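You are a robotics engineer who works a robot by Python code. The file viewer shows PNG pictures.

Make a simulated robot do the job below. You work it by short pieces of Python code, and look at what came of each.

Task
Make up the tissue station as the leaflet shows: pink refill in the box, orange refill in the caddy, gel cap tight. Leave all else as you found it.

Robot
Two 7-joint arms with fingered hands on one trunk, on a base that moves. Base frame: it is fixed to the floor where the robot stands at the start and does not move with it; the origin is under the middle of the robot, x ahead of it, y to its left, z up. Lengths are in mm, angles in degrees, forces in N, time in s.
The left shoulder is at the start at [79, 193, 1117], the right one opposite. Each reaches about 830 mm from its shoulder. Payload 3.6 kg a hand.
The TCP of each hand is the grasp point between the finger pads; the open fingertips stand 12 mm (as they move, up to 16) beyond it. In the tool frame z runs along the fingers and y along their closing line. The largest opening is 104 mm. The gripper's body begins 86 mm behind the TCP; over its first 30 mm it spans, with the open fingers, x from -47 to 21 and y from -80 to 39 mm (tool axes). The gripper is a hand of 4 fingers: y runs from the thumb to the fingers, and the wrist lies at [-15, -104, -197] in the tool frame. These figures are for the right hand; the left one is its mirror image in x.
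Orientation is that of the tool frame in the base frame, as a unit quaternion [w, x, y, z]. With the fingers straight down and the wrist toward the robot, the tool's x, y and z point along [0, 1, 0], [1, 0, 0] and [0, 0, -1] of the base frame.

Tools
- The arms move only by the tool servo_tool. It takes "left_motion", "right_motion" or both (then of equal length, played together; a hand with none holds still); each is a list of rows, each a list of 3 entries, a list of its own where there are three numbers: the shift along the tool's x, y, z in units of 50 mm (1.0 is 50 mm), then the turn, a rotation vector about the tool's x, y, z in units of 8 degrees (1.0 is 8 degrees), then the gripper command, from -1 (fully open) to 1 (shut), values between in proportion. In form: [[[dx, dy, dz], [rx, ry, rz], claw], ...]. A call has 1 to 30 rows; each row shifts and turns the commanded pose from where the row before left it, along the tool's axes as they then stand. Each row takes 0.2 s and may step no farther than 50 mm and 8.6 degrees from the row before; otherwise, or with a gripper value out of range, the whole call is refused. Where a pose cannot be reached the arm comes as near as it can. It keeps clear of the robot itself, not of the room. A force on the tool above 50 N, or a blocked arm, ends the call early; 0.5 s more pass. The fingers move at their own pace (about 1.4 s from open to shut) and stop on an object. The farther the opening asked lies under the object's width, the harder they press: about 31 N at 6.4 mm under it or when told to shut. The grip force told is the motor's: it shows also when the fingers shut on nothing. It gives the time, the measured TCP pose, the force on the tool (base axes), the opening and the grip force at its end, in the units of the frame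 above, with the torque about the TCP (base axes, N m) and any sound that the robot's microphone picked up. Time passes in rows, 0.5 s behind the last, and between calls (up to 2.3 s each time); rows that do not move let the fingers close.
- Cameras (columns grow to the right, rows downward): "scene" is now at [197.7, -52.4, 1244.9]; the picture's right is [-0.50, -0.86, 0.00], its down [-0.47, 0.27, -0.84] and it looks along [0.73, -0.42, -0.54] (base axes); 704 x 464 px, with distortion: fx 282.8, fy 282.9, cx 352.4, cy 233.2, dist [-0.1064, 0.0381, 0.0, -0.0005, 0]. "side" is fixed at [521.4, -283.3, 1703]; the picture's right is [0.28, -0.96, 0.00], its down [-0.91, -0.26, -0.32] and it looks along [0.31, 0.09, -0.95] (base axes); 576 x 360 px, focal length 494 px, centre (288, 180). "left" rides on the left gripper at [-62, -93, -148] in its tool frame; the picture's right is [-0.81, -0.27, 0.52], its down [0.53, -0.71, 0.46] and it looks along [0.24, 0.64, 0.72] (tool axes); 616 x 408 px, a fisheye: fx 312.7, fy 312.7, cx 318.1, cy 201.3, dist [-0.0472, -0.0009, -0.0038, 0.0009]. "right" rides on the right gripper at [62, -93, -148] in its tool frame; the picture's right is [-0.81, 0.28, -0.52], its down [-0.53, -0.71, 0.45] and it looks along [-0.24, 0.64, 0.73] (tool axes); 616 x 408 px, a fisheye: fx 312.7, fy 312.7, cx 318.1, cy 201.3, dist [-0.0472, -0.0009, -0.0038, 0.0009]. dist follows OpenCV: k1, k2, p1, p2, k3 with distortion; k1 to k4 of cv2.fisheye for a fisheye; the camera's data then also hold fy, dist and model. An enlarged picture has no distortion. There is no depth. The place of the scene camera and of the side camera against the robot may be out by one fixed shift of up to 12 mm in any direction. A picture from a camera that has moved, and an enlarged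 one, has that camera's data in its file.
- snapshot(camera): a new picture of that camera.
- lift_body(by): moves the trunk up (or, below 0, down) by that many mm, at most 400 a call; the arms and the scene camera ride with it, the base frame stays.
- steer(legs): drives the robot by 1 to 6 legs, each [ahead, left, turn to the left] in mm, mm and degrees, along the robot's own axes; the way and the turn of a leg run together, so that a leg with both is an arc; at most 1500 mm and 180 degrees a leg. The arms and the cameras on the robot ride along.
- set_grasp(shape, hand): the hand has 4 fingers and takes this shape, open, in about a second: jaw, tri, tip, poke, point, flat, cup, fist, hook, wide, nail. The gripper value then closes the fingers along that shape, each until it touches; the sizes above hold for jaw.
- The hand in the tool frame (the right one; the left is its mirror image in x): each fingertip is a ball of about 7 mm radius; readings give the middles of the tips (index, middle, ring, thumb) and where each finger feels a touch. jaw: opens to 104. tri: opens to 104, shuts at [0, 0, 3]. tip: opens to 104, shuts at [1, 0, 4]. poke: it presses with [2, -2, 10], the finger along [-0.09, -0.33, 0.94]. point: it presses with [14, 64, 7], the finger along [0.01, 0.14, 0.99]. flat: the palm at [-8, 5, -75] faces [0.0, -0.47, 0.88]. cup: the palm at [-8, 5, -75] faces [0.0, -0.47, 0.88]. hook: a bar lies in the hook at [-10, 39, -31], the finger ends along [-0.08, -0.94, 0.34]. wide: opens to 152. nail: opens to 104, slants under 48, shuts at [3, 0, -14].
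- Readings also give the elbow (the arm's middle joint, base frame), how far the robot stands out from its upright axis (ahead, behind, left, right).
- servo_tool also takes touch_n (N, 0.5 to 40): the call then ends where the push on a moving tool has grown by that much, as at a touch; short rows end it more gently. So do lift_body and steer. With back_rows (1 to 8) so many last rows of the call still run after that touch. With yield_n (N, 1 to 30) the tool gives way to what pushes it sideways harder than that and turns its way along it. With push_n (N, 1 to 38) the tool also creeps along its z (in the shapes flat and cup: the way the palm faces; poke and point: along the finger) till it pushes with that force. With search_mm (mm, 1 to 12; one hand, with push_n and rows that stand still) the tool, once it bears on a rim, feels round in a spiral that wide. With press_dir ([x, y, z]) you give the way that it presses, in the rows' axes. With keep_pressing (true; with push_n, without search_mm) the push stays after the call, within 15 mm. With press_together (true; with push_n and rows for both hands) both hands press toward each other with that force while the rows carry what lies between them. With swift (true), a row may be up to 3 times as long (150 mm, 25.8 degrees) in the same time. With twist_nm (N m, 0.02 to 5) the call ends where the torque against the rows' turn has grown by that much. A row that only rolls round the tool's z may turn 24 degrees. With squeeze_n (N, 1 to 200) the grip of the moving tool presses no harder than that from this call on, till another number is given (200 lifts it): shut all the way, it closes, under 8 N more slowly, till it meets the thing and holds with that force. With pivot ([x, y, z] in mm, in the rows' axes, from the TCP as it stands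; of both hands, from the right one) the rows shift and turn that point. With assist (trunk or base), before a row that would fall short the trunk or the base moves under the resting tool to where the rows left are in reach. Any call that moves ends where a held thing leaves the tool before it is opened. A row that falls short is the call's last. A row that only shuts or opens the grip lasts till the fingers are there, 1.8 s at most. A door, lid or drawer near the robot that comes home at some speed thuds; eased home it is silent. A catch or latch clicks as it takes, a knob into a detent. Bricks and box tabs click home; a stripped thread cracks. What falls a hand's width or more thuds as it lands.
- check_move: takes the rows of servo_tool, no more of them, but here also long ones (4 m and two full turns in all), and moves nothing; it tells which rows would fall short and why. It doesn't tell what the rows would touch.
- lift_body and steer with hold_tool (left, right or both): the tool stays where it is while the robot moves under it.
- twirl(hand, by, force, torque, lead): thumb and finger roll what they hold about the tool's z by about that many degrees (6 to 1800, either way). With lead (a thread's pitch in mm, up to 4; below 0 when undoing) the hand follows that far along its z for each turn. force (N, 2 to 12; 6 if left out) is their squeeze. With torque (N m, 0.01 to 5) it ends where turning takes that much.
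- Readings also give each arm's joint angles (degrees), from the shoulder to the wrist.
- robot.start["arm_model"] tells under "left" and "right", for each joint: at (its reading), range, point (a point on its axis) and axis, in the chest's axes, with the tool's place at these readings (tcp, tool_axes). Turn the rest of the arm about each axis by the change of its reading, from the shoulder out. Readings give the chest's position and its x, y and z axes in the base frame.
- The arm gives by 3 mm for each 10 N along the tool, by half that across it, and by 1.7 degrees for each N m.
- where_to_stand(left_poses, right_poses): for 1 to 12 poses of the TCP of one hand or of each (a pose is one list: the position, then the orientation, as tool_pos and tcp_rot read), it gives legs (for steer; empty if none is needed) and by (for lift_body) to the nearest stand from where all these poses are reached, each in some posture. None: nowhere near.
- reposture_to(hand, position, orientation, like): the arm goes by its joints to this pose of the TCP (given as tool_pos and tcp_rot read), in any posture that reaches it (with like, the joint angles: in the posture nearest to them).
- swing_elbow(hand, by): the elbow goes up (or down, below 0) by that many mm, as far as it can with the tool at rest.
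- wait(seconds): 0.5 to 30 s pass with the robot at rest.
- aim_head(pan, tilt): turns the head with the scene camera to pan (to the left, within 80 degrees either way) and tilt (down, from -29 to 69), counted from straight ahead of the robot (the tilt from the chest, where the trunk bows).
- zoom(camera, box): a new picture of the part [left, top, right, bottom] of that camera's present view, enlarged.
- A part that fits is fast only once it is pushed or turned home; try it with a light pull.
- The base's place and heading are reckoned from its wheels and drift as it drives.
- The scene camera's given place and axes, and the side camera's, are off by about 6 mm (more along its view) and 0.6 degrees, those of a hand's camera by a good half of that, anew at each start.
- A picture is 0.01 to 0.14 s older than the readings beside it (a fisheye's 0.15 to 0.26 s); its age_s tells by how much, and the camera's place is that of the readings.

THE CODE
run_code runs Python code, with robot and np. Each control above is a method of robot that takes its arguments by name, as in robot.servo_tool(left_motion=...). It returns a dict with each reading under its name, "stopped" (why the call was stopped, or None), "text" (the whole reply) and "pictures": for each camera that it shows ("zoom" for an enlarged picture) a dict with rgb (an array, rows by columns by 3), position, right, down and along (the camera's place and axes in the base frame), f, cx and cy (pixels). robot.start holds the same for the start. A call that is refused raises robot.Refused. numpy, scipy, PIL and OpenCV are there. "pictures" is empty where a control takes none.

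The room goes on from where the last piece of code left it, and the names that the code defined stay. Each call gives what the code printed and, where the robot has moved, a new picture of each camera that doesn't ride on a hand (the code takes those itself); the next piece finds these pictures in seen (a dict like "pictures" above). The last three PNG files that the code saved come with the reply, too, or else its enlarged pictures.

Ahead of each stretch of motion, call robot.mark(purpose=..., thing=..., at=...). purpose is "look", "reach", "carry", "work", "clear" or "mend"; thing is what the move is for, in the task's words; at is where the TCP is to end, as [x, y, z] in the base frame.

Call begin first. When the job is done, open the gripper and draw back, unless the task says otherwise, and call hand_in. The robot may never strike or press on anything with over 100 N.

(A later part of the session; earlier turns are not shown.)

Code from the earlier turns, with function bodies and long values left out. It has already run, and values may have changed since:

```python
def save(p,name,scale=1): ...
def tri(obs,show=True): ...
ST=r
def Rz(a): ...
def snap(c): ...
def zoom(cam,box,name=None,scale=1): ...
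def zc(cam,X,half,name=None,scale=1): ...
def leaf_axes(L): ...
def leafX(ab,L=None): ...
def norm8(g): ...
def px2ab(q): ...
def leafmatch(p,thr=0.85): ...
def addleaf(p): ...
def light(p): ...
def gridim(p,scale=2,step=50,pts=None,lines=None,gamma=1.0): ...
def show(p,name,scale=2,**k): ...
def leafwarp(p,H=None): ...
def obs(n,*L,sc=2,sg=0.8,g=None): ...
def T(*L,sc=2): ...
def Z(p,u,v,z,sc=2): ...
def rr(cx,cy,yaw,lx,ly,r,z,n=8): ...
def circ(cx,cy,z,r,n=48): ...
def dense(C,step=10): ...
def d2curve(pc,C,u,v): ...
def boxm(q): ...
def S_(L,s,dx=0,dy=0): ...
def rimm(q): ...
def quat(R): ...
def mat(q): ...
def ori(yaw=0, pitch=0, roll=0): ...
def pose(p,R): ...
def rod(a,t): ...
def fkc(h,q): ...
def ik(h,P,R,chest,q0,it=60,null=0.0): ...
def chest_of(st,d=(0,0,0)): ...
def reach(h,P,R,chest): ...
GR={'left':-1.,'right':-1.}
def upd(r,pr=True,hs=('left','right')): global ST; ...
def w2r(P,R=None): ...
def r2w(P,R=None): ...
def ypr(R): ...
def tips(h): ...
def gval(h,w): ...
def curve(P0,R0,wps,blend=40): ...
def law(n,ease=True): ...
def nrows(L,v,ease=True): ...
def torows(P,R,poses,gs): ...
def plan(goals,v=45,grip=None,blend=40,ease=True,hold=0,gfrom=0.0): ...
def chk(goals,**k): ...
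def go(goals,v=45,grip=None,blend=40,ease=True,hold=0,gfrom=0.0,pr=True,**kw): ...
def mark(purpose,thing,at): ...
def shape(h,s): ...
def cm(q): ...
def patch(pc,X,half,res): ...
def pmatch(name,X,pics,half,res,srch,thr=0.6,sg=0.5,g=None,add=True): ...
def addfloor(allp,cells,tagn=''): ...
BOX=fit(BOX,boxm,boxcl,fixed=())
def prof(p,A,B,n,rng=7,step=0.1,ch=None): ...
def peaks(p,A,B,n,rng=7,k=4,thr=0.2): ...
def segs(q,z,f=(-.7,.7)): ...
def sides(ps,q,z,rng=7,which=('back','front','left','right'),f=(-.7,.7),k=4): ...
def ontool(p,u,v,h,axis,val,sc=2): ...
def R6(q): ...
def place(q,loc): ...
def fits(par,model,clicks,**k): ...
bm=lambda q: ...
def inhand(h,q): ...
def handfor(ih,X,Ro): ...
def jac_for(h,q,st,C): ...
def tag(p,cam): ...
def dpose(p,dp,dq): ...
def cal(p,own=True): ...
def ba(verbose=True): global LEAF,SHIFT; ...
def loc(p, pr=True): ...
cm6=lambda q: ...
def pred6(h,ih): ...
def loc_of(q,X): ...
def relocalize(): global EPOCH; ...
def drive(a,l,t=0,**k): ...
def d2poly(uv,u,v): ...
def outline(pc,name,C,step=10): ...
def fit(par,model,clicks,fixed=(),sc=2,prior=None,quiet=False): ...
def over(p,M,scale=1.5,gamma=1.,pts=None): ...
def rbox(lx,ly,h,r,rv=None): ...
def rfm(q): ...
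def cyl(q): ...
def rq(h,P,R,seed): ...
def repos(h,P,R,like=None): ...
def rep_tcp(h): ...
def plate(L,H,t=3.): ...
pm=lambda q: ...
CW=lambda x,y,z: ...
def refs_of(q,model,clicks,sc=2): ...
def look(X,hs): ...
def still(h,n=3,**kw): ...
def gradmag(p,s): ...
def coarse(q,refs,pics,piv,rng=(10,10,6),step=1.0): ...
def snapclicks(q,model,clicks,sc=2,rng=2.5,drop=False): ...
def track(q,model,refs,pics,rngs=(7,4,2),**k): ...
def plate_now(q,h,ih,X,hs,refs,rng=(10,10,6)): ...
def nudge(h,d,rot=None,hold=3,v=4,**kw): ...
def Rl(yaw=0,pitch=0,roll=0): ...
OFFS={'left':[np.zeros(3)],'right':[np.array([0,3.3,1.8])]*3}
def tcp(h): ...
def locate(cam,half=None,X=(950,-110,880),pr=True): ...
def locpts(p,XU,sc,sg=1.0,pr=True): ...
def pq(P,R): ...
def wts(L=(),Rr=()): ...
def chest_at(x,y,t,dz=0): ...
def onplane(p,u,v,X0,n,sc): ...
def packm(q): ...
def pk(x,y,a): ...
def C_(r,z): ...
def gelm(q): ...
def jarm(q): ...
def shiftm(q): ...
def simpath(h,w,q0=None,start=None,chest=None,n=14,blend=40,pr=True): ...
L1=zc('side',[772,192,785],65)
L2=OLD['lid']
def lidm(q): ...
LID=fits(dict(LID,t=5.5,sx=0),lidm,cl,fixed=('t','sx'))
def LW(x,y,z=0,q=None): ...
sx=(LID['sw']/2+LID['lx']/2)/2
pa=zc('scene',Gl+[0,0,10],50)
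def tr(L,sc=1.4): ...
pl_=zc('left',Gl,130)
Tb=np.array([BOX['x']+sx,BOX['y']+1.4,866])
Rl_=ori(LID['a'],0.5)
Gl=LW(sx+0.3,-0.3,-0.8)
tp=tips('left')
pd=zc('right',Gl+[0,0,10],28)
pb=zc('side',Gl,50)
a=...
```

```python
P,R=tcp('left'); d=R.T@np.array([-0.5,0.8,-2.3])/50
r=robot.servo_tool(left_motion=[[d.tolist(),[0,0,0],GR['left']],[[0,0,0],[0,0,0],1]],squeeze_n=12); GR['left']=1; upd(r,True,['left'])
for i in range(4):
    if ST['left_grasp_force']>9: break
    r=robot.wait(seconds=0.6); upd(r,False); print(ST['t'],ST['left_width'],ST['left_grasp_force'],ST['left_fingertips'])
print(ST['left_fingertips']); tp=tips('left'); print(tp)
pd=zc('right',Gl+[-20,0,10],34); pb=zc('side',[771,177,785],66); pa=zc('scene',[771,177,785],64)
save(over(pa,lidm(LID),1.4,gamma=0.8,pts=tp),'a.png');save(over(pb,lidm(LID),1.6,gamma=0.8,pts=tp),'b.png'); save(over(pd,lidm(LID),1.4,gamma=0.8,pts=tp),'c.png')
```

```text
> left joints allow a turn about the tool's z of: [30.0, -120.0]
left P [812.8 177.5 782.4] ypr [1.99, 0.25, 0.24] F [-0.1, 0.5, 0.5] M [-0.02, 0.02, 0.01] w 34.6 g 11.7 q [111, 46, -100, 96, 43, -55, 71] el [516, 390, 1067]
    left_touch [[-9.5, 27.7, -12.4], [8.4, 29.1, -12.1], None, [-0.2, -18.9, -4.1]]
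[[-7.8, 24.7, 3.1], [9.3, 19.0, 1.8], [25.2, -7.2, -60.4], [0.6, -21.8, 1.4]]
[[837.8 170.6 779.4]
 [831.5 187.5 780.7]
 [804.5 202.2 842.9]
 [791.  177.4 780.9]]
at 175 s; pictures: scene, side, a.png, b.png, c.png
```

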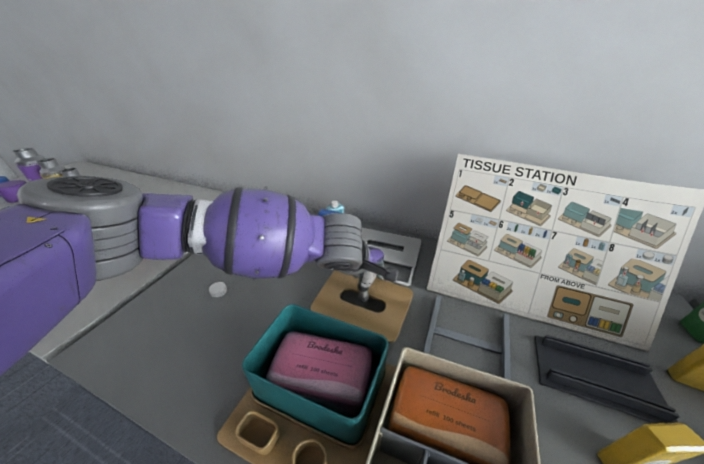

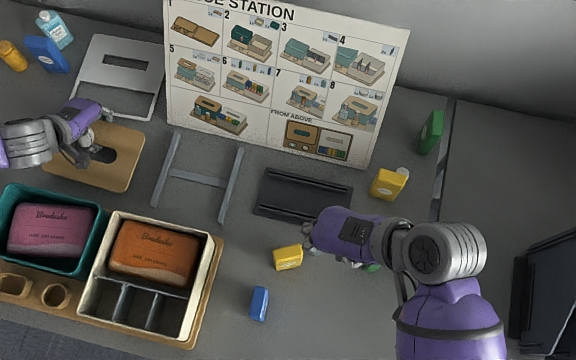

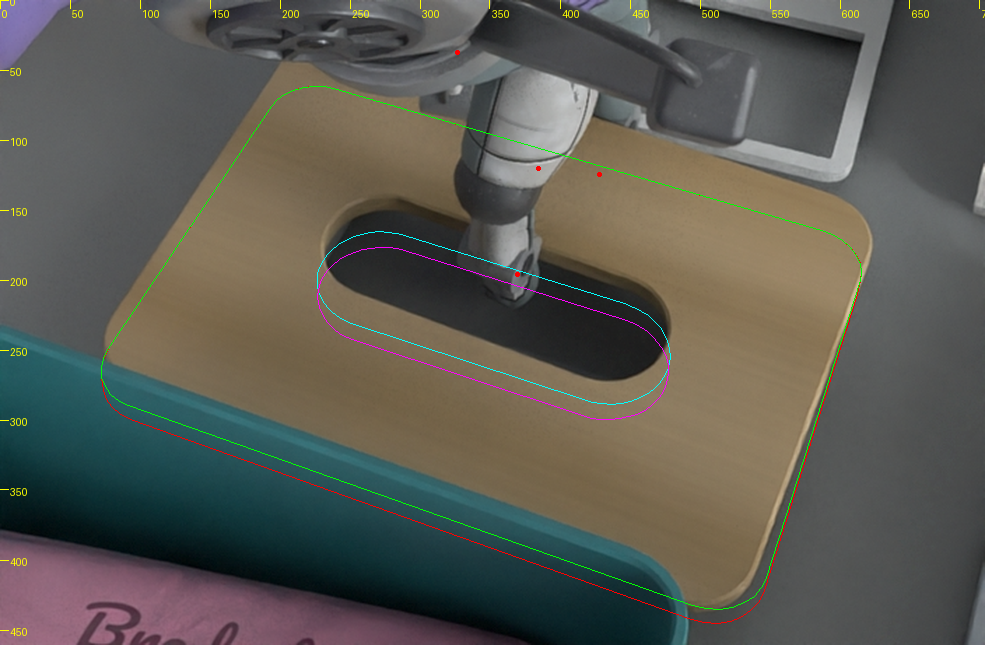

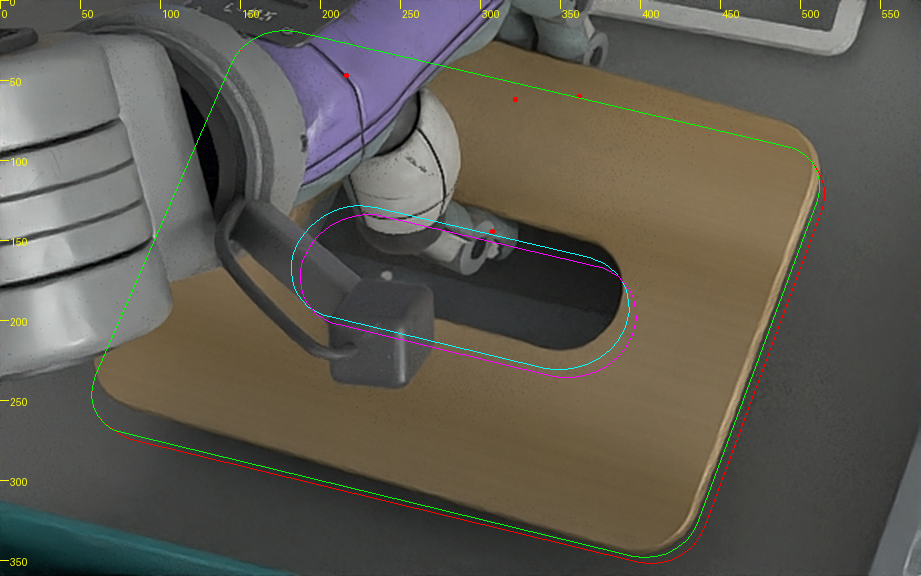

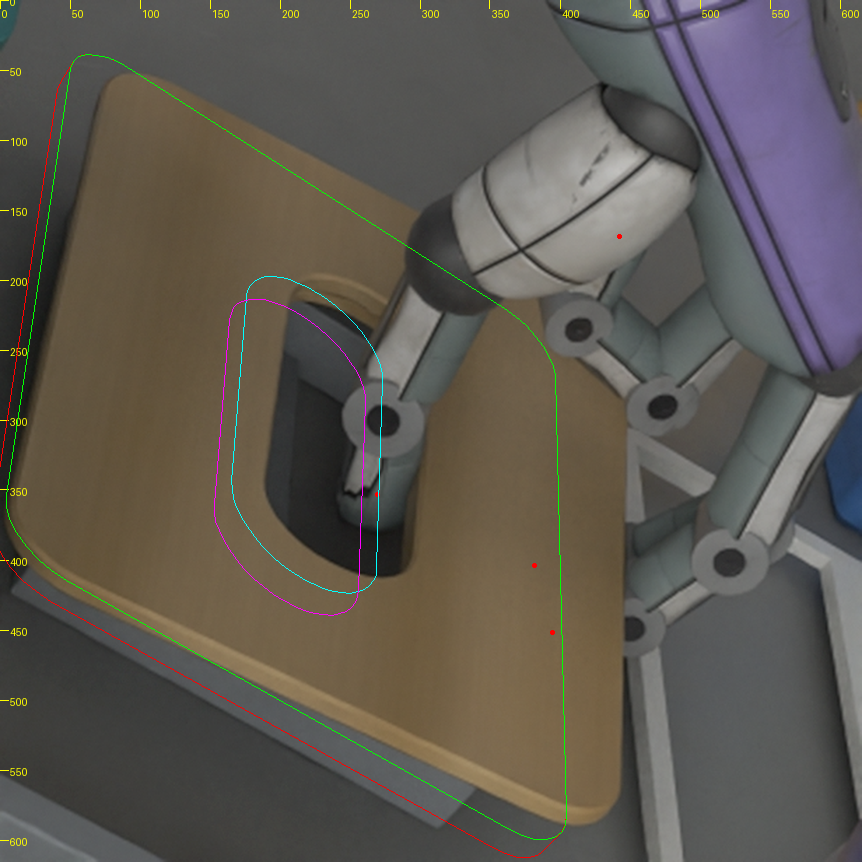

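```python
cl=[(pb,'H',S_([(520,55),(640,84),(780,120),(816,155),(800,250),(760,370),(700,520),(600,533),(450,491),(250,435),(130,400),(97,360)],1.6)),
    (pb,'slot',S_([(520,214),(580,232),(621,275),(590,335),(520,342),(460,325)],1.6)),
    (pa,'H',S_([(700,147),(820,187),(865,218),(855,300),(810,440),(760,572),(720,605),(260,95),(190,195),(115,315),(330,74)],1.4)),
    (pa,'slot',S_([(570,252),(630,273),(668,320),(620,380),(520,354),(400,311),(325,260),(350,207),(420,204)],1.4))]
L0=dict(LID); q=dict(LID,x=774,z=793,b=-6,c=0)
q=fits(q,lidm,cl,fixed=('lx','ly','r','t','sx','sw','sl','t2'))
P,R=tcp('left')
for t_ in ST['left_touch']:
    if t_ is not None: X=P+R@np.array(t_); print(X, R6(q).T@(X-[q['x'],q['y'],q['z']]))
for X in tips('left'): print('tip',R6(q).T@(X-[q['x'],q['y'],q['z']]))
save(over(pa,lidm(q),1.4,gamma=0.8),'a.png');save(over(pb,lidm(q),1.6,gamma=0.8),'b.png'); save(over(pd,lidm(q),1.4,gamma=0.8),'c.png')
```

```text
x=776.81(0.2) y=178.15(0.1) z=790.92(0.3) a=0.36(0.2) b=-6.02(0.3) c=0.72(0.2) | res rms 4.32 max 23.7
[840.8 168.9 794.9] [63.9 -9.7 -2.6]
[841.5 186.9 794.7] [64.8  8.3 -3.2]
[793.9 176.6 786.4] [16.5 -1.7 -6.3]
tip [ 59.3  -8.2 -17.8]
tip [ 53.3   8.8 -16. ]
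tip [33.1 24.5 48.4]
tip [ 13.   -1.  -11.4]
at 175 s; pictures: a.png, b.png, c.png
```

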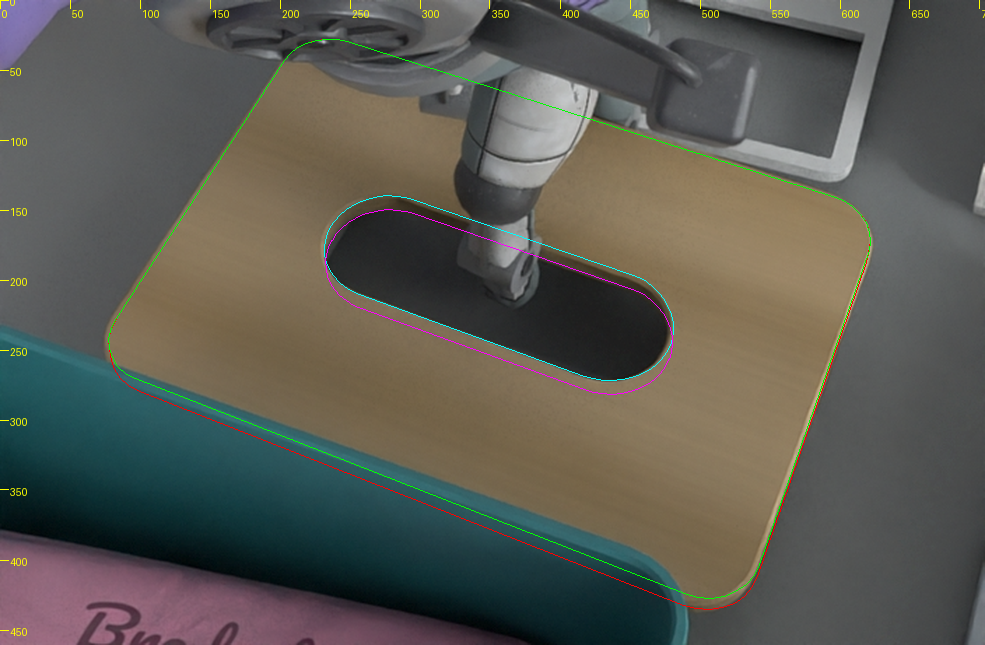

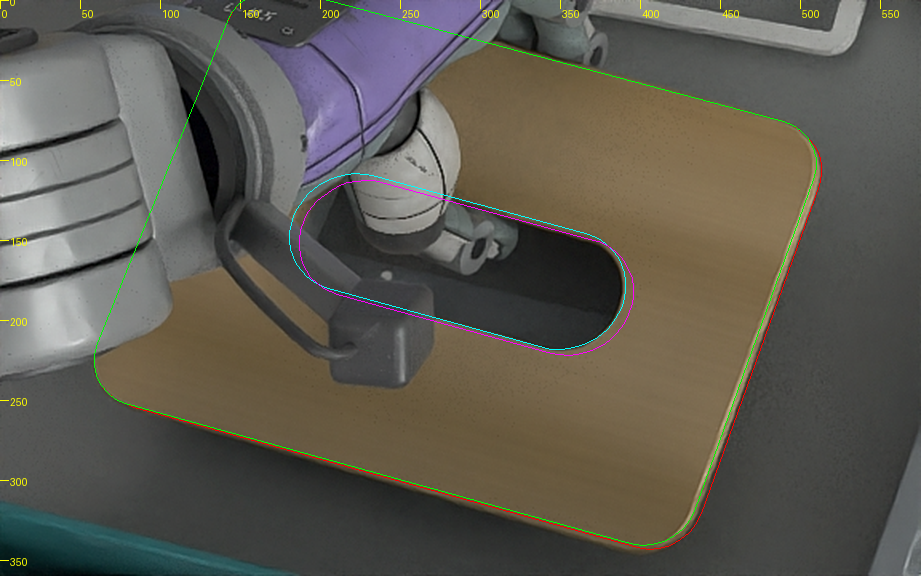

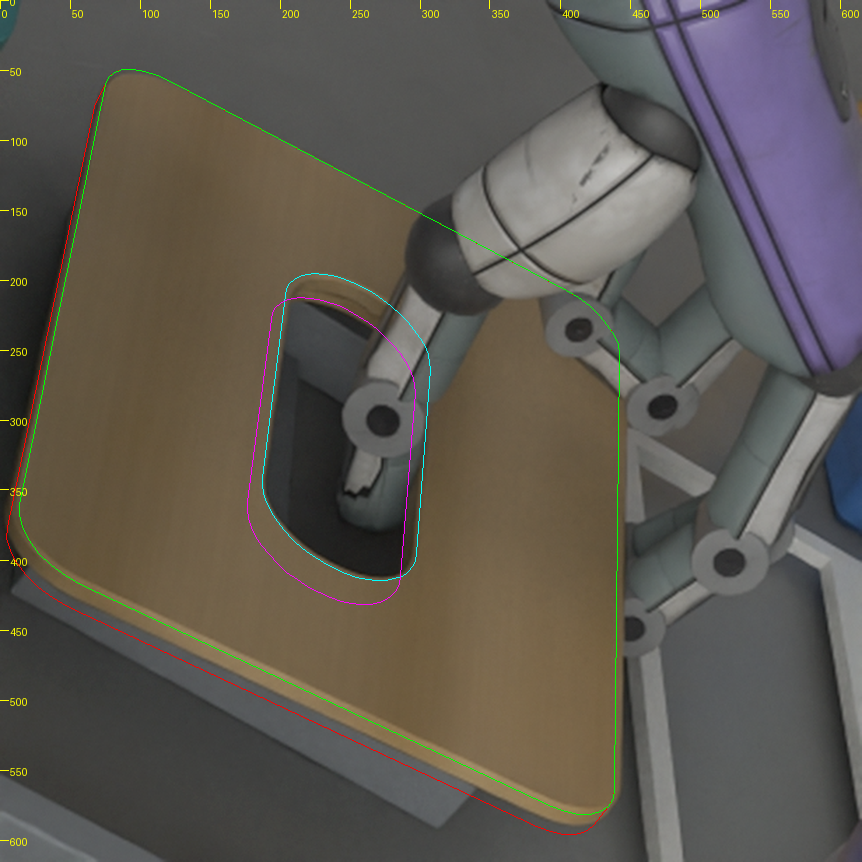

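```python
cl0=[(L1,'H',S_([(400,57),(550,92),(700,128),(820,157),(300,52),(270,90),(220,205),(160,345),(137,425),(200,468),(400,513),(600,558),(868,182),(850,305),(800,430),(760,530)],1.6)),
    (L1,'slot',S_([(450,228),(560,254),(640,275),(350,251),(336,290),(400,341),(500,365),(590,385),(660,366),(678,325)],1.6)),
    (L2,'H',S_([(480,207),(600,236),(760,276),(850,298),(395,206),(350,257),(310,306),(873,335),(850,392),(810,490),(750,560),(720,556)],1.5)),
    (L2,'slot',S_([(520,308),(600,329),(670,349),(450,306),(424,338),(500,378),(580,400),(660,416),(700,405)],1.5))]
L0=fit(dict(L0,t=2.5),lidm,cl0,fixed=('t','sx','t2'))
P,R=tcp('left')
mark('carry','wooden lid',[641,177,880])
r=go({'left':[(P+[0,0,25],R)]},v=12,hold=2)
print(ST['left_fingertips'])
LIDq=dict(L0,**{k:q[k] for k in 'xyzabc'}); LIDq['z']+=25
pd=zc('right',[785,177,815],36); pb=zc('side',[777,177,815],70); pa=zc('scene',[777,177,815],70)
save(over(pa,lidm(LIDq),1.4,gamma=0.8),'a.png');save(over(pb,lidm(LIDq),1.6,gamma=0.8),'b.png'); save(over(pd,lidm(LIDq),1.4,gamma=0.8),'c.png')
```

```text
x=771.08(0.2) y=177.20(0.2) z=785.01(0.3) a=2.27(0.1) lx=129.32(0.3) ly=180.21(0.3) r=16.19(0.6) sw=35.25(0.3) sl=98.95(0.3) | res rms 1.23 max 3.6
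  > left joints allow a turn about the tool's z of: [110.0, -120.0]
left P [812.4 178.3 807.7] ypr [1.99, 0.25, 0.24] F [0.3, 0.1, -0.3] M [0.0, 0.04, 0.03] w 20.4 g 12.2 q [115, 47, -101, 98, 46, -57, 70] el [514, 390, 1084]
    left_mean force [-0.25, 0.03, -0.63]
    left_touch [[-10.0, 27.3, -34.6], None, [26.0, 20.7, -29.1], [0.0, -15.8, -12.7]]
[[-7.7, 13.5, 2.3], [9.8, 9.0, 0.5], [24.8, -4.2, -64.7], [0.8, -13.0, 0.6]]
at 177 s; pictures: scene, side, a.png, b.png, c.png
```

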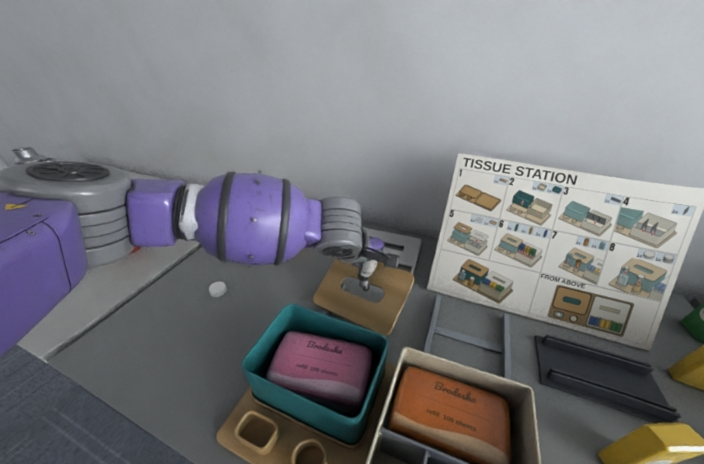

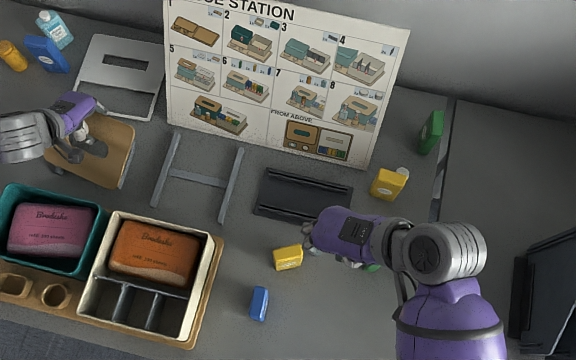

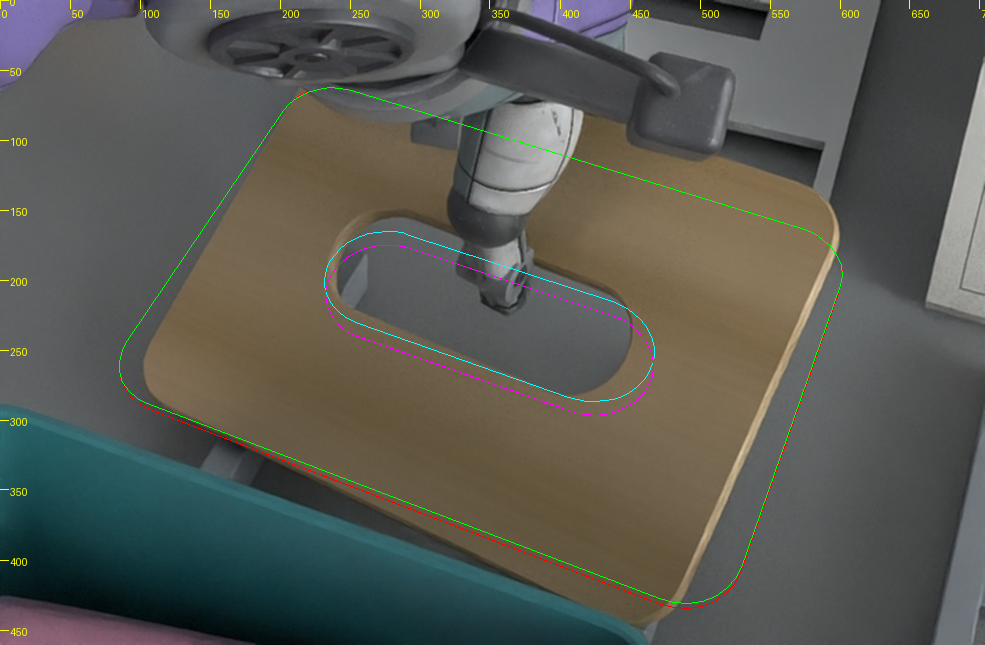

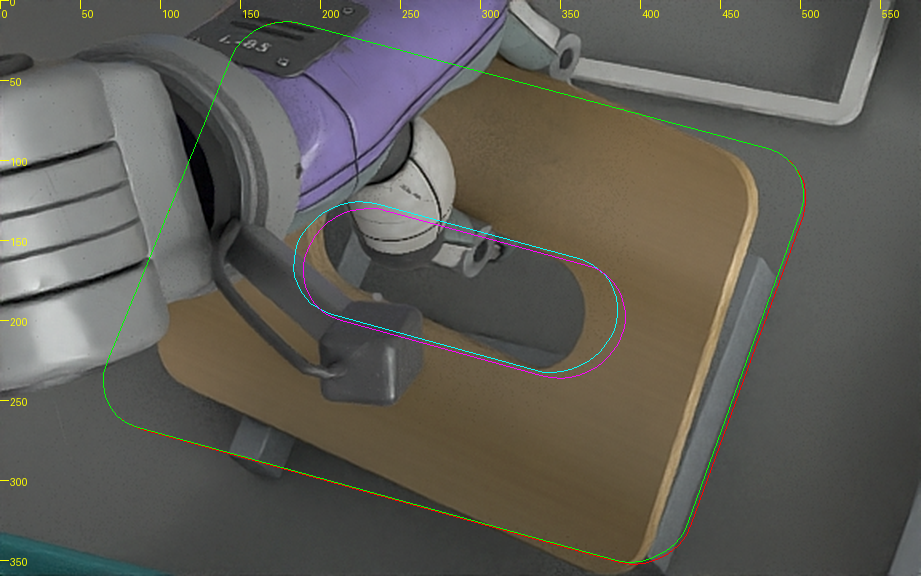

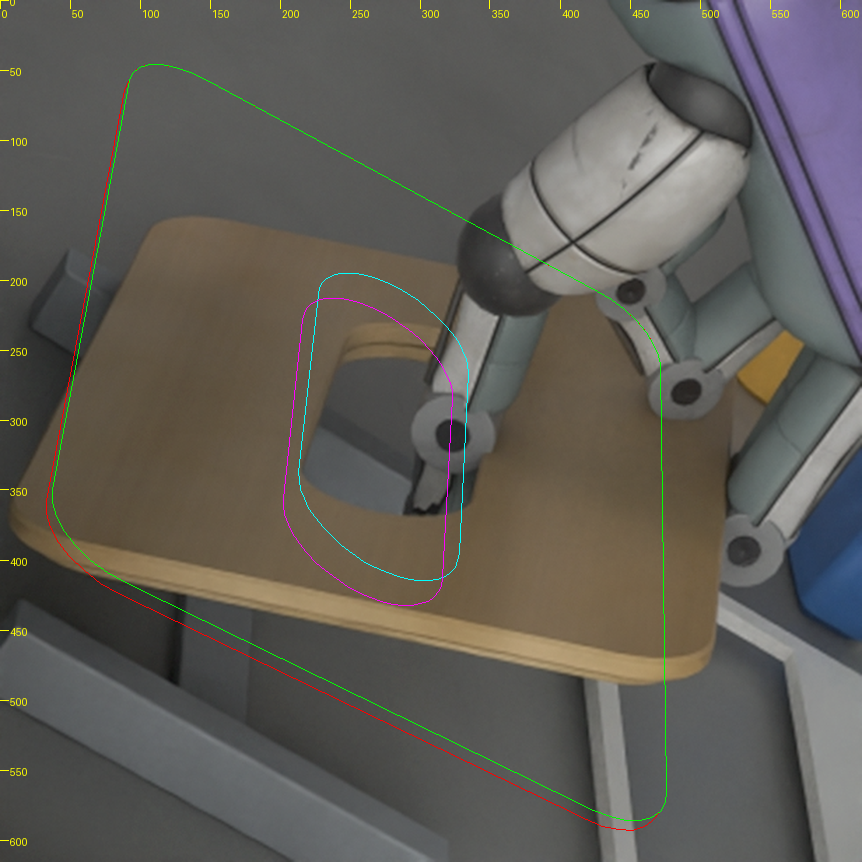

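```python
cl=[(pb,'H',S_([(540,69),(620,103),(700,140),(750,175),(748,240),(715,370),(680,500),(650,562),(560,560),(400,487),(260,420),(175,378),(159,345)],1.6)),
    (pb,'slot',S_([(520,240),(565,262),(585,310),(560,360),(500,362),(440,337),(310,250),(315,215)],1.6)),
    (pa,'H',S_([(740,160),(810,186),(838,225),(810,320),(750,450),(690,590),(520,574),(350,494),(200,424),(146,380),(170,295),(230,200),(280,115)],1.4)),
    (pa,'slot',S_([(570,273),(615,297),(631,335),(590,391),(520,379),(430,340),(345,303),(335,255),(385,210),(430,215)],1.4)),
    (pd,'top',S_([(300,235),(420,259),(140,255),(80,375),(30,480),(150,561),(350,602),(560,641),(717,600),(730,430)],1.4))]
q=dict(LIDq,b=-24,c=-8,a=-8,z=815)
q=fit(q,lidm,cl,fixed=('lx','ly','r','t','sx','sw','sl','t2'))
P,R=tcp('left')
for t_ in ST['left_touch']:
    if t_ is not None: X=P+R@np.array(t_); print(X, R6(q).T@(X-[q['x'],q['y'],q['z']]))
for X in tips('left'): print('tip',R6(q).T@(X-[q['x'],q['y'],q['z']]))
print([np.round(LW(x,y,-6,q),1) for x in (-61,61) for y in (-75,75)])
LIDq=q
pe=zc('right',LW(40,-90,0,q),14); show(pe,'a.png',1.4,gamma=0.7); pf=zc('left',LW(0,0,0,q),200); show(pf,'b.png',1.4,gamma=0.7); save(over(pd,lidm(q),1.4,gamma=0.8),'c.png')
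```

```text
x=780.52(0.1) y=182.70(0.1) z=816.88(0.1) a=-6.14(0.1) b=-26.74(0.2) c=-6.73(0.1) | res rms 2.31 max 7.9
[839.9 169.1 842.4] [65.5 -6.6 -5.2]
[832.  204.9 837. ] [52.7 27.8 -0.8]
[796.5 177.7 820.3] [16.3 -2.7 -4.7]
tip [ 36.5  -3.  -31.8]
tip [ 31.1  13.  -25.1]
tip [46.7 18.  41.1]
tip [ 12.7   0.  -17.5]
[array([717. , 113.9, 792. ]), array([740.8, 261.2, 776.3]), array([825.4, 102.3, 846.9]), array([849.2, 249.5, 831.2])]
at 177 s; pictures: a.png, b.png, c.png
```

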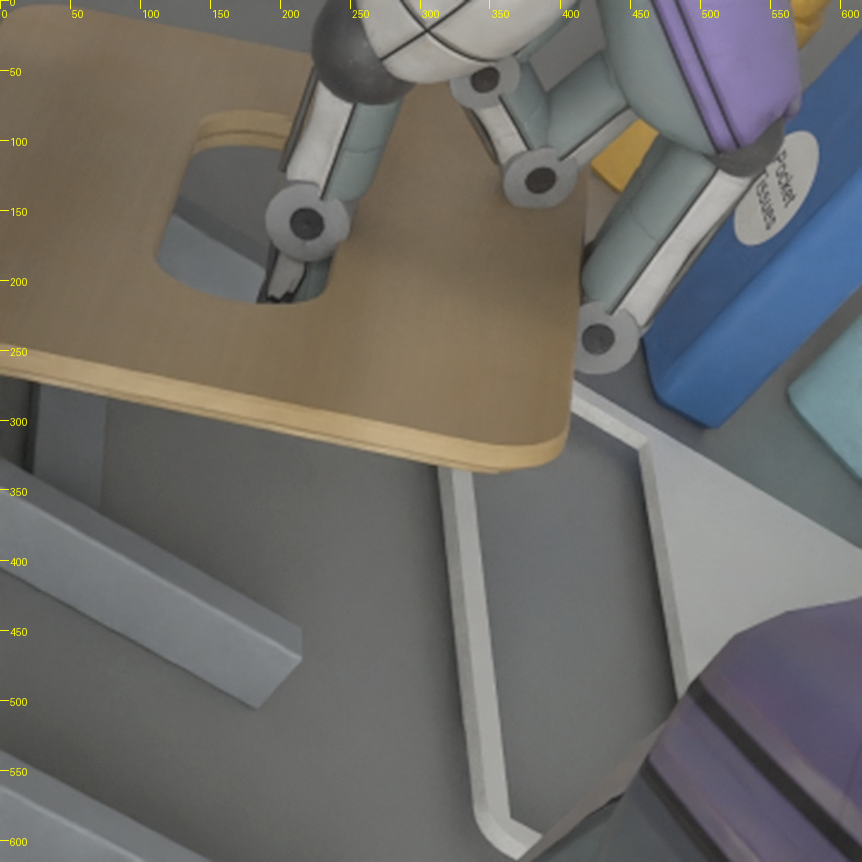

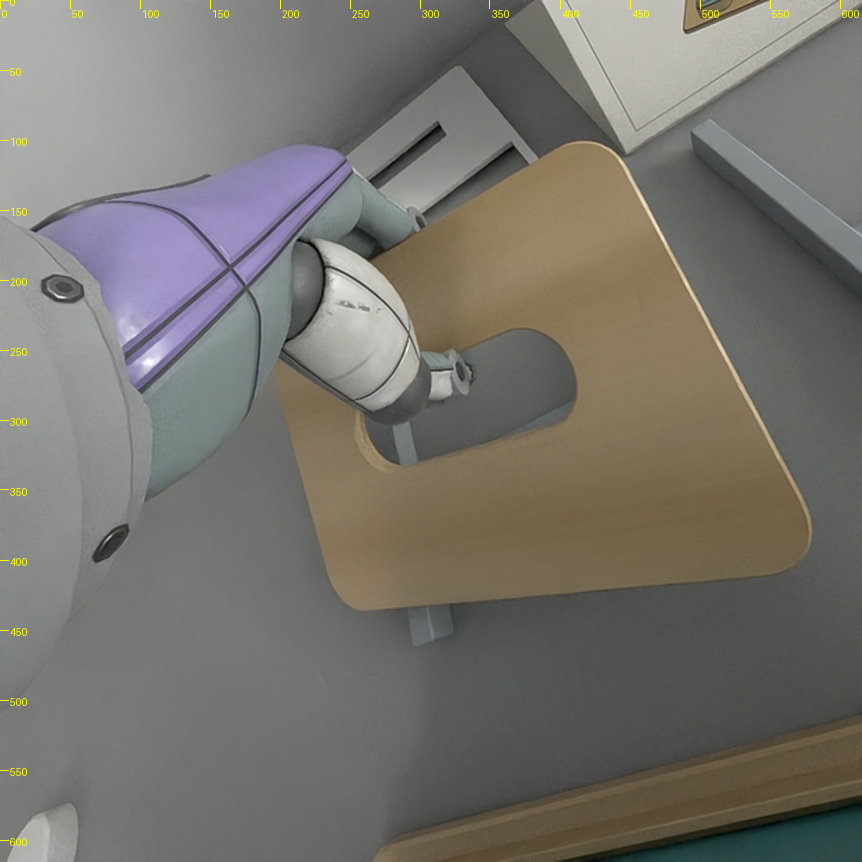

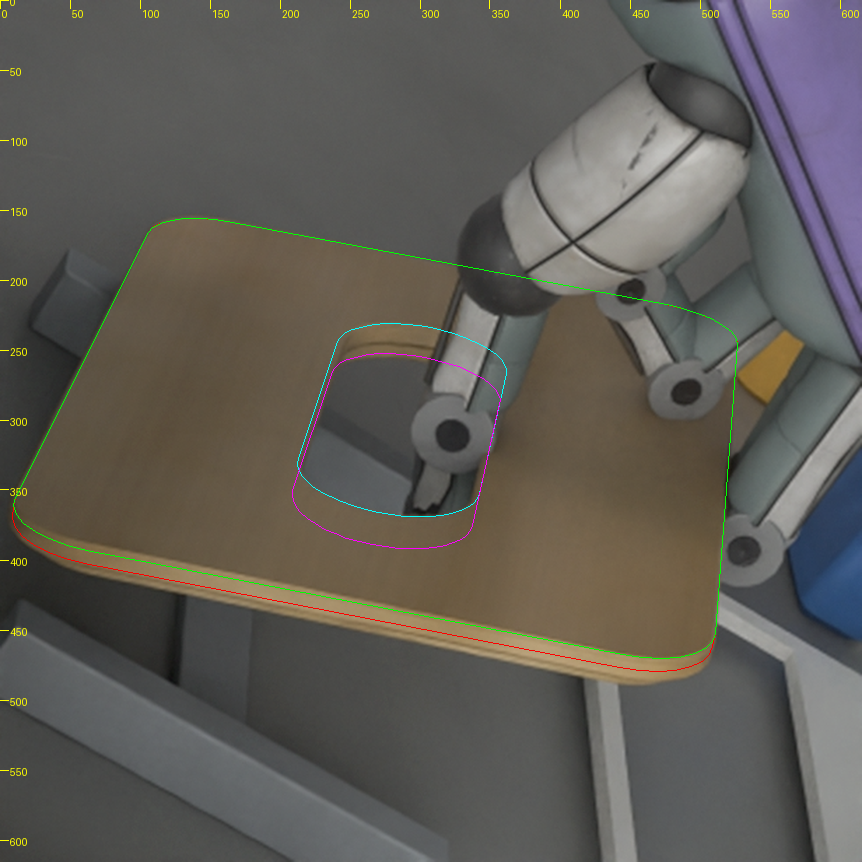

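```python
P,R=tcp('left')
R1=Rz(4)@R; E1=P+[-7,-1,-9]; E2=np.array([P[0]+1,P[1]-2,785.5])
mark('mend','wooden lid',E2.tolist())
poses_=[(P+(E1-P)*t,Rz(4*t)@R) for t in (0.3,0.7,1.0)]+[(E1+(E2-E1)*t,Rz(4*(1-t))@R) for t in (0.15,0.3,0.45,0.6,0.75,0.9,1.0,1.0,1.0)]
ws=[None,None,None,26,31,36,42,48,54,60,66,66]
gs=[1 if w_ is None else gval('left',w_) for w_ in ws]
rows=torows(P,R,poses_,gs)
r=robot.servo_tool(left_motion=rows,touch_n=8); GR['left']=gs[-1]; upd(r,True,['left']); print(ST['left_fingertips']); tp=tips('left')
pd=zc('right',[785,177,790],36); pb=zc('side',[777,177,785],70); pa=zc('scene',[777,177,785],70)
save(over(pa,lidm(L0),1.4,gamma=0.8,pts=tp),'a.png');save(over(pb,lidm(L0),1.6,gamma=0.8,pts=tp),'b.png'); save(over(pd,lidm(L0),1.4,gamma=0.8,pts=tp),'c.png')
```

```text
> left joints allow a turn about the tool's z of: [30.0, -120.0]
left P [812.8 175.  786.1] ypr [2.32, 0.33, 0.32] F [0.1, 0.2, 0.6] M [0.01, 0.01, -0.01] w 65.1 g 0.1 q [112, 46, -101, 96, 44, -56, 72] el [517, 385, 1070]
    left_mean force [-0.39, -0.4, 0.0]
[[-9.2, 40.3, 4.2], [7.8, 39.9, 4.2], [25.1, -7.8, -56.1], [0.0, -41.2, 2.6]]
at 180 s; pictures: scene, side, a.png, b.png, c.png
```

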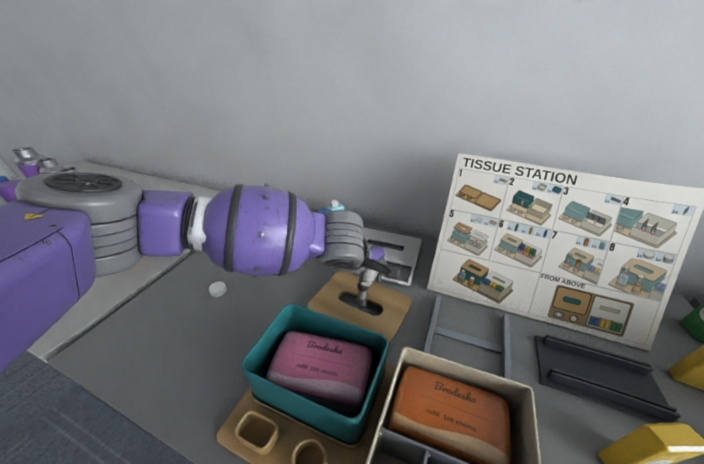

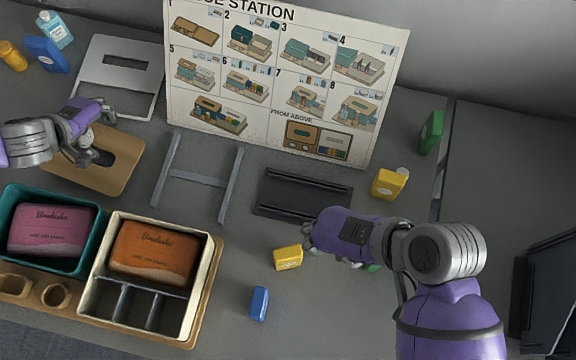

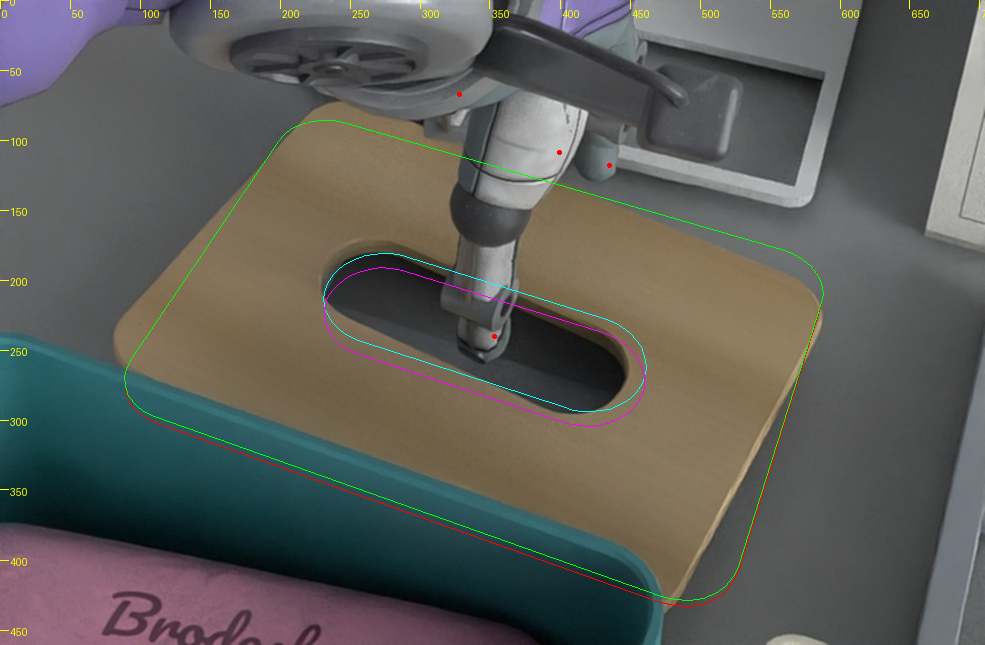

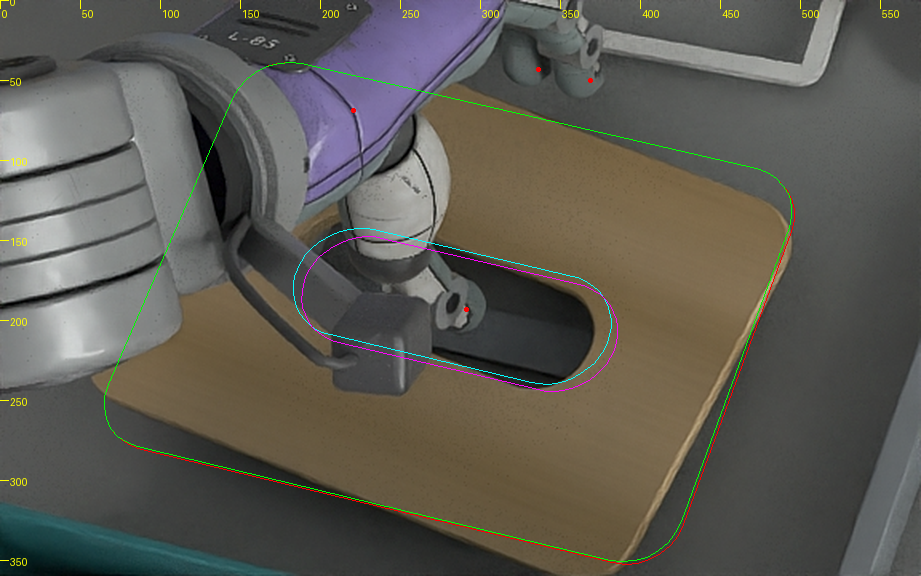

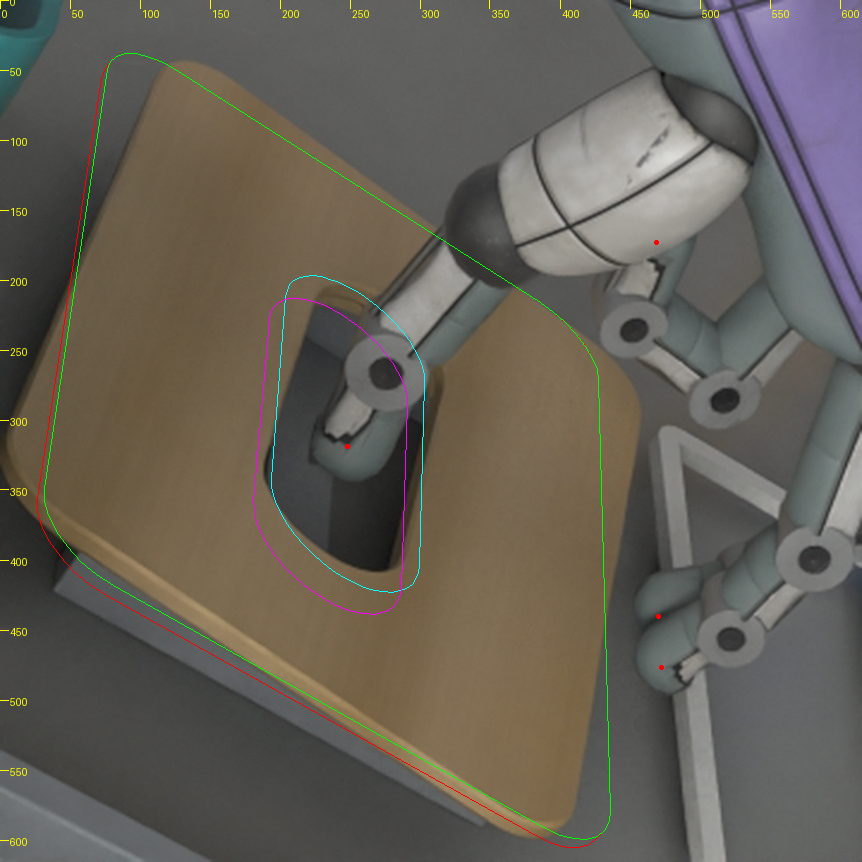

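```python
cl=[(pb,'H',S_([(490,96),(620,144),(750,194),(789,235),(760,320),(700,440),(640,550),(500,551),(350,490),(200,428),(110,392)],1.6)),
    (pb,'slot',S_([(480,253),(560,284),(594,325),(560,381),(510,383),(450,361)],1.6)),
    (pa,'H',S_([(640,212),(760,263),(810,290),(800,365),(740,480),(680,585),(330,101),(280,128),(200,218),(130,298),(115,345)],1.4)),
    (pa,'slot',S_([(530,299),(600,331),(629,370),(580,414),(520,400),(420,355),(340,318),(322,280),(360,238),(410,247)],1.4))]
L0.update(t=3.5,t2=7)
q=fit(dict(L0,a=-6,b=0,c=0,y=183),lidm,cl,fixed=('lx','ly','r','t','sx','sw','sl','t2'))
q=fit(dict(q,b=0,c=0,z=785.1),lidm,cl,fixed=('lx','ly','r','t','sx','sw','sl','t2','b','c','z')); LID=q
for i,L in ((0,[(pb,579,76),(pd,668,660)]),(0,[(pb,579,76),(pa,597,160)]),(1,[(pb,525,63),(pd,665,603)]),(3,[(pb,462,304),(pd,352,447)]),(3,[(pb,462,304),(pa,484,336)])):
    a=tr([(p_,u*1.4/(1.6 if p_ is pb else 1.4),v*1.4/(1.6 if p_ is pb else 1.4)) for p_,u,v in L]); print(i,a-tp[i])
print(tp)
save(over(pa,lidm(q),1.4,gamma=0.8,pts=tp),'a.png');save(over(pb,lidm(q),1.6,gamma=0.8,pts=tp),'b.png'); save(over(pd,lidm(q),1.4,gamma=0.8,pts=tp),'c.png')
```

```text
x=773.67(0.2) y=182.63(0.2) z=783.04(0.4) a=-5.48(0.2) b=-0.97(0.4) c=1.17(0.3) | res rms 1.98 max 5.0
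x=772.73(0.1) y=181.88(0.1) a=-5.85(0.2) | res rms 2.50 max 7.4
[854.3 171.2 782.2] res [0.6 0.6]
0 [0.9 3.7 0.2]
[853.7 171.6 782.4] res [0.3 0.3]
0 [0.3 4.1 0.4]
[852.9 188.4 783.5] res [0.2 0.2]
1 [0.5 4.  1.3]
[773.2 175.9 782.3] res [0. 0.]
3 [ 1.5  2.5 -0.9]
[774.1 177.8 778.5] res [0. 0.]
3 [ 2.5  4.4 -4.7]
[[853.5 167.5 782.1]
 [852.4 184.4 782.2]
 [803.7 199.4 842.3]
 [771.6 173.4 783.3]]
at 180 s; pictures: a.png, b.png, c.png
```

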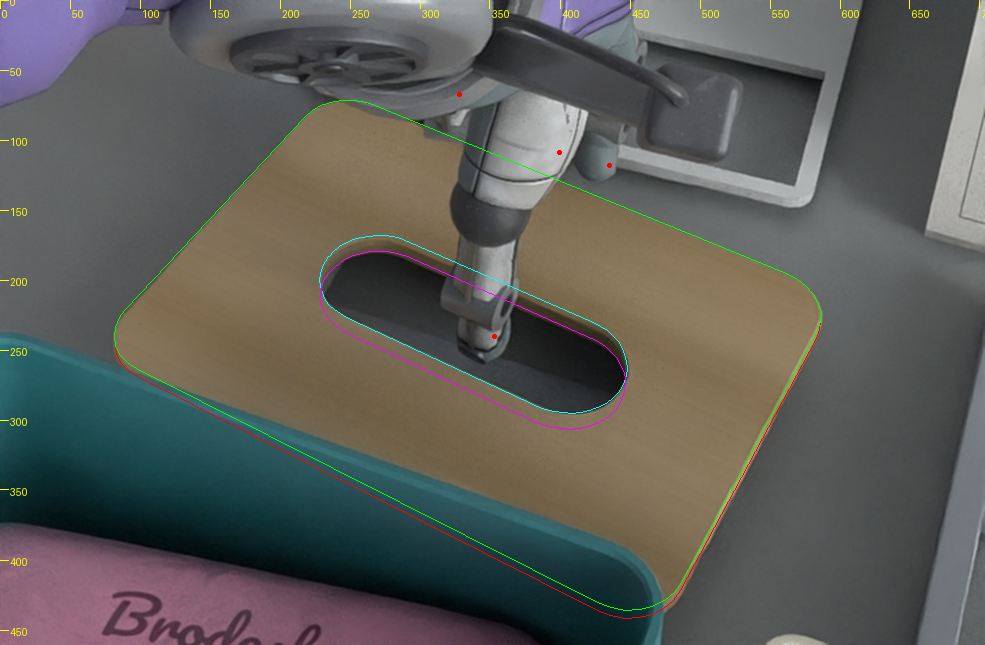

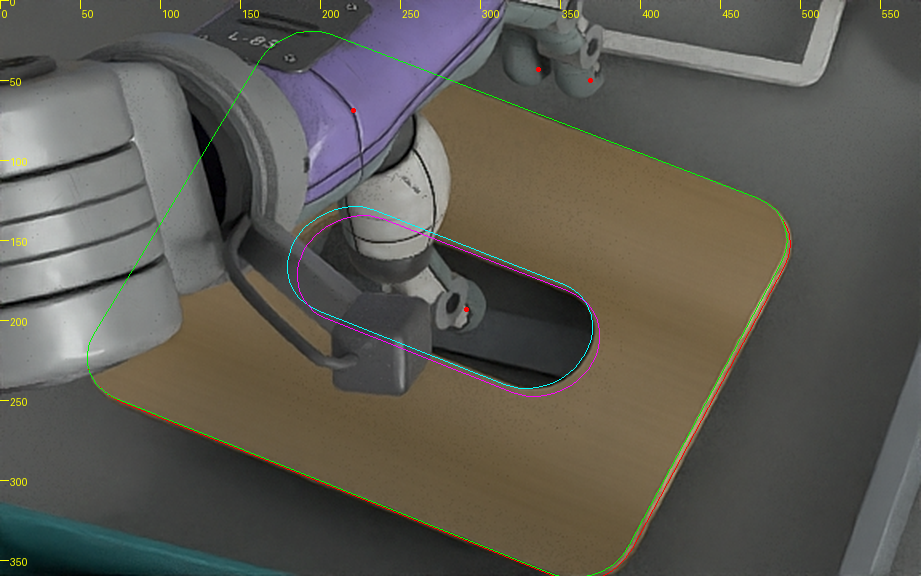

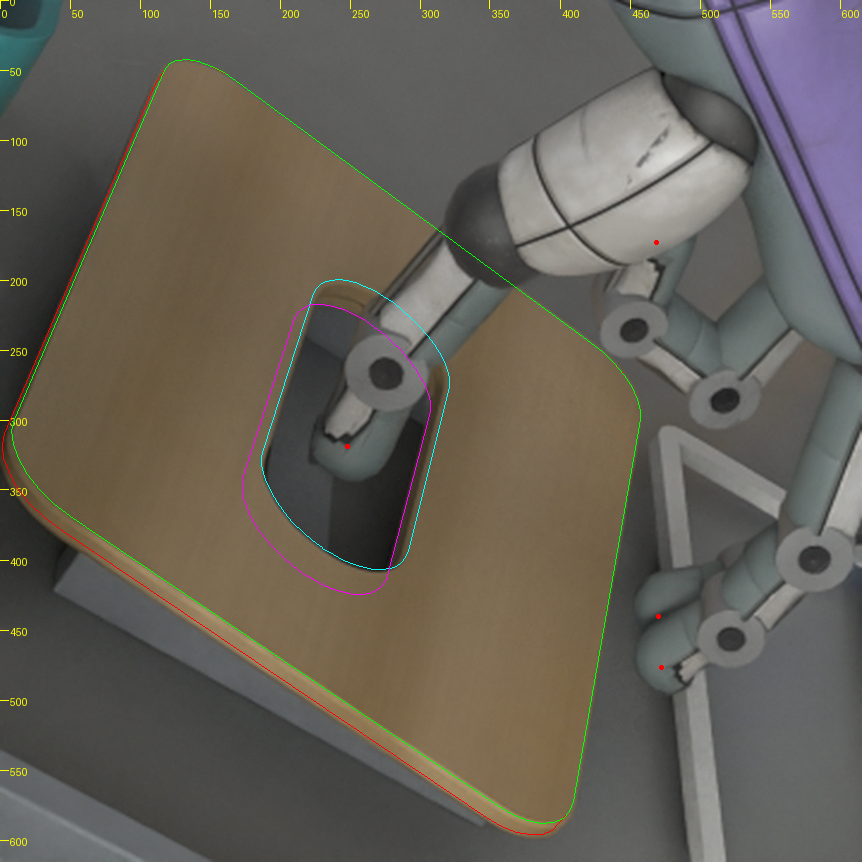

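```python
def lidm(q):
    e=0.8
    top=rr(0,0,0,q['lx']-2*e,q['ly']-2*e,q['r']-e,0); m1=rr(0,0,0,q['lx'],q['ly'],q['r'],-e); m2=rr(0,0,0,q['lx'],q['ly'],q['r'],-q['t'])
    return place(q,dict(H=np.vstack([top,m1,m2]),slot=rr(0,0,0,q['sw'],q['sl'],q['sw']/2-.01,-e,12),slotb=rr(0,0,0,q['sw'],q['sl'],q['sw']/2-.01,-q['t2'],12)))
cl=[(pb,'H',S_([(490,96),(620,144),(750,194),(789,235),(760,320),(700,440),(640,550),(500,553),(350,492),(200,430),(110,394)],1.6)),
    (pb,'slot',S_([(594,325),(560,381),(510,383),(450,361)],1.6)),
    (pa,'H',S_([(640,212),(760,263),(810,290),(800,365),(740,480),(680,585),(330,101),(280,128),(200,218),(130,298),(115,345)],1.4)),
    (pa,'slot',S_([(580,414),(520,400),(420,355),(340,318)],1.4)),
    (pd,'H',S_([(240,81),(330,148),(420,214),(560,316),(625,370),(636,460),(610,610),(582,770),(530,836),(400,760),(250,662),(100,565),(20,500),(25,375),(90,228),(150,92)],1.4)),
    (pd,'slot',S_([(290,395),(264,475),(300,537),(360,569)],1.4))]
qq=fits(dict(LID,t=4),lidm,cl,fixed=('sx','t2','sl','t'))
qq=fits(dict(qq,b=0,c=0),lidm,cl,fixed=('sx','t2','sl','t','b','c'))
save(over(pa,lidm(qq),1.4,gamma=0.8,pts=tp),'a.png');save(over(pb,lidm(qq),1.6,gamma=0.8,pts=tp),'b.png'); save(over(pd,lidm(qq),1.4,gamma=0.8,pts=tp),'c.png')
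```

```text
x=773.11(0.1) y=182.68(0.2) z=784.74(0.2) a=-5.96(0.1) lx=129.96(0.2) ly=182.66(0.5) r=16.92(0.5) sw=33.98(0.4) b=-0.33(0.1) c=-0.07(0.1) | res rms 1.68 max 5.0
x=773.14(0.1) y=182.58(0.2) z=784.82(0.1) a=-5.89(0.1) lx=130.15(0.2) ly=182.47(0.3) r=17.13(0.5) sw=34.26(0.4) | res rms 1.72 max 5.3
at 180 s; pictures: a.png, b.png, c.png
```

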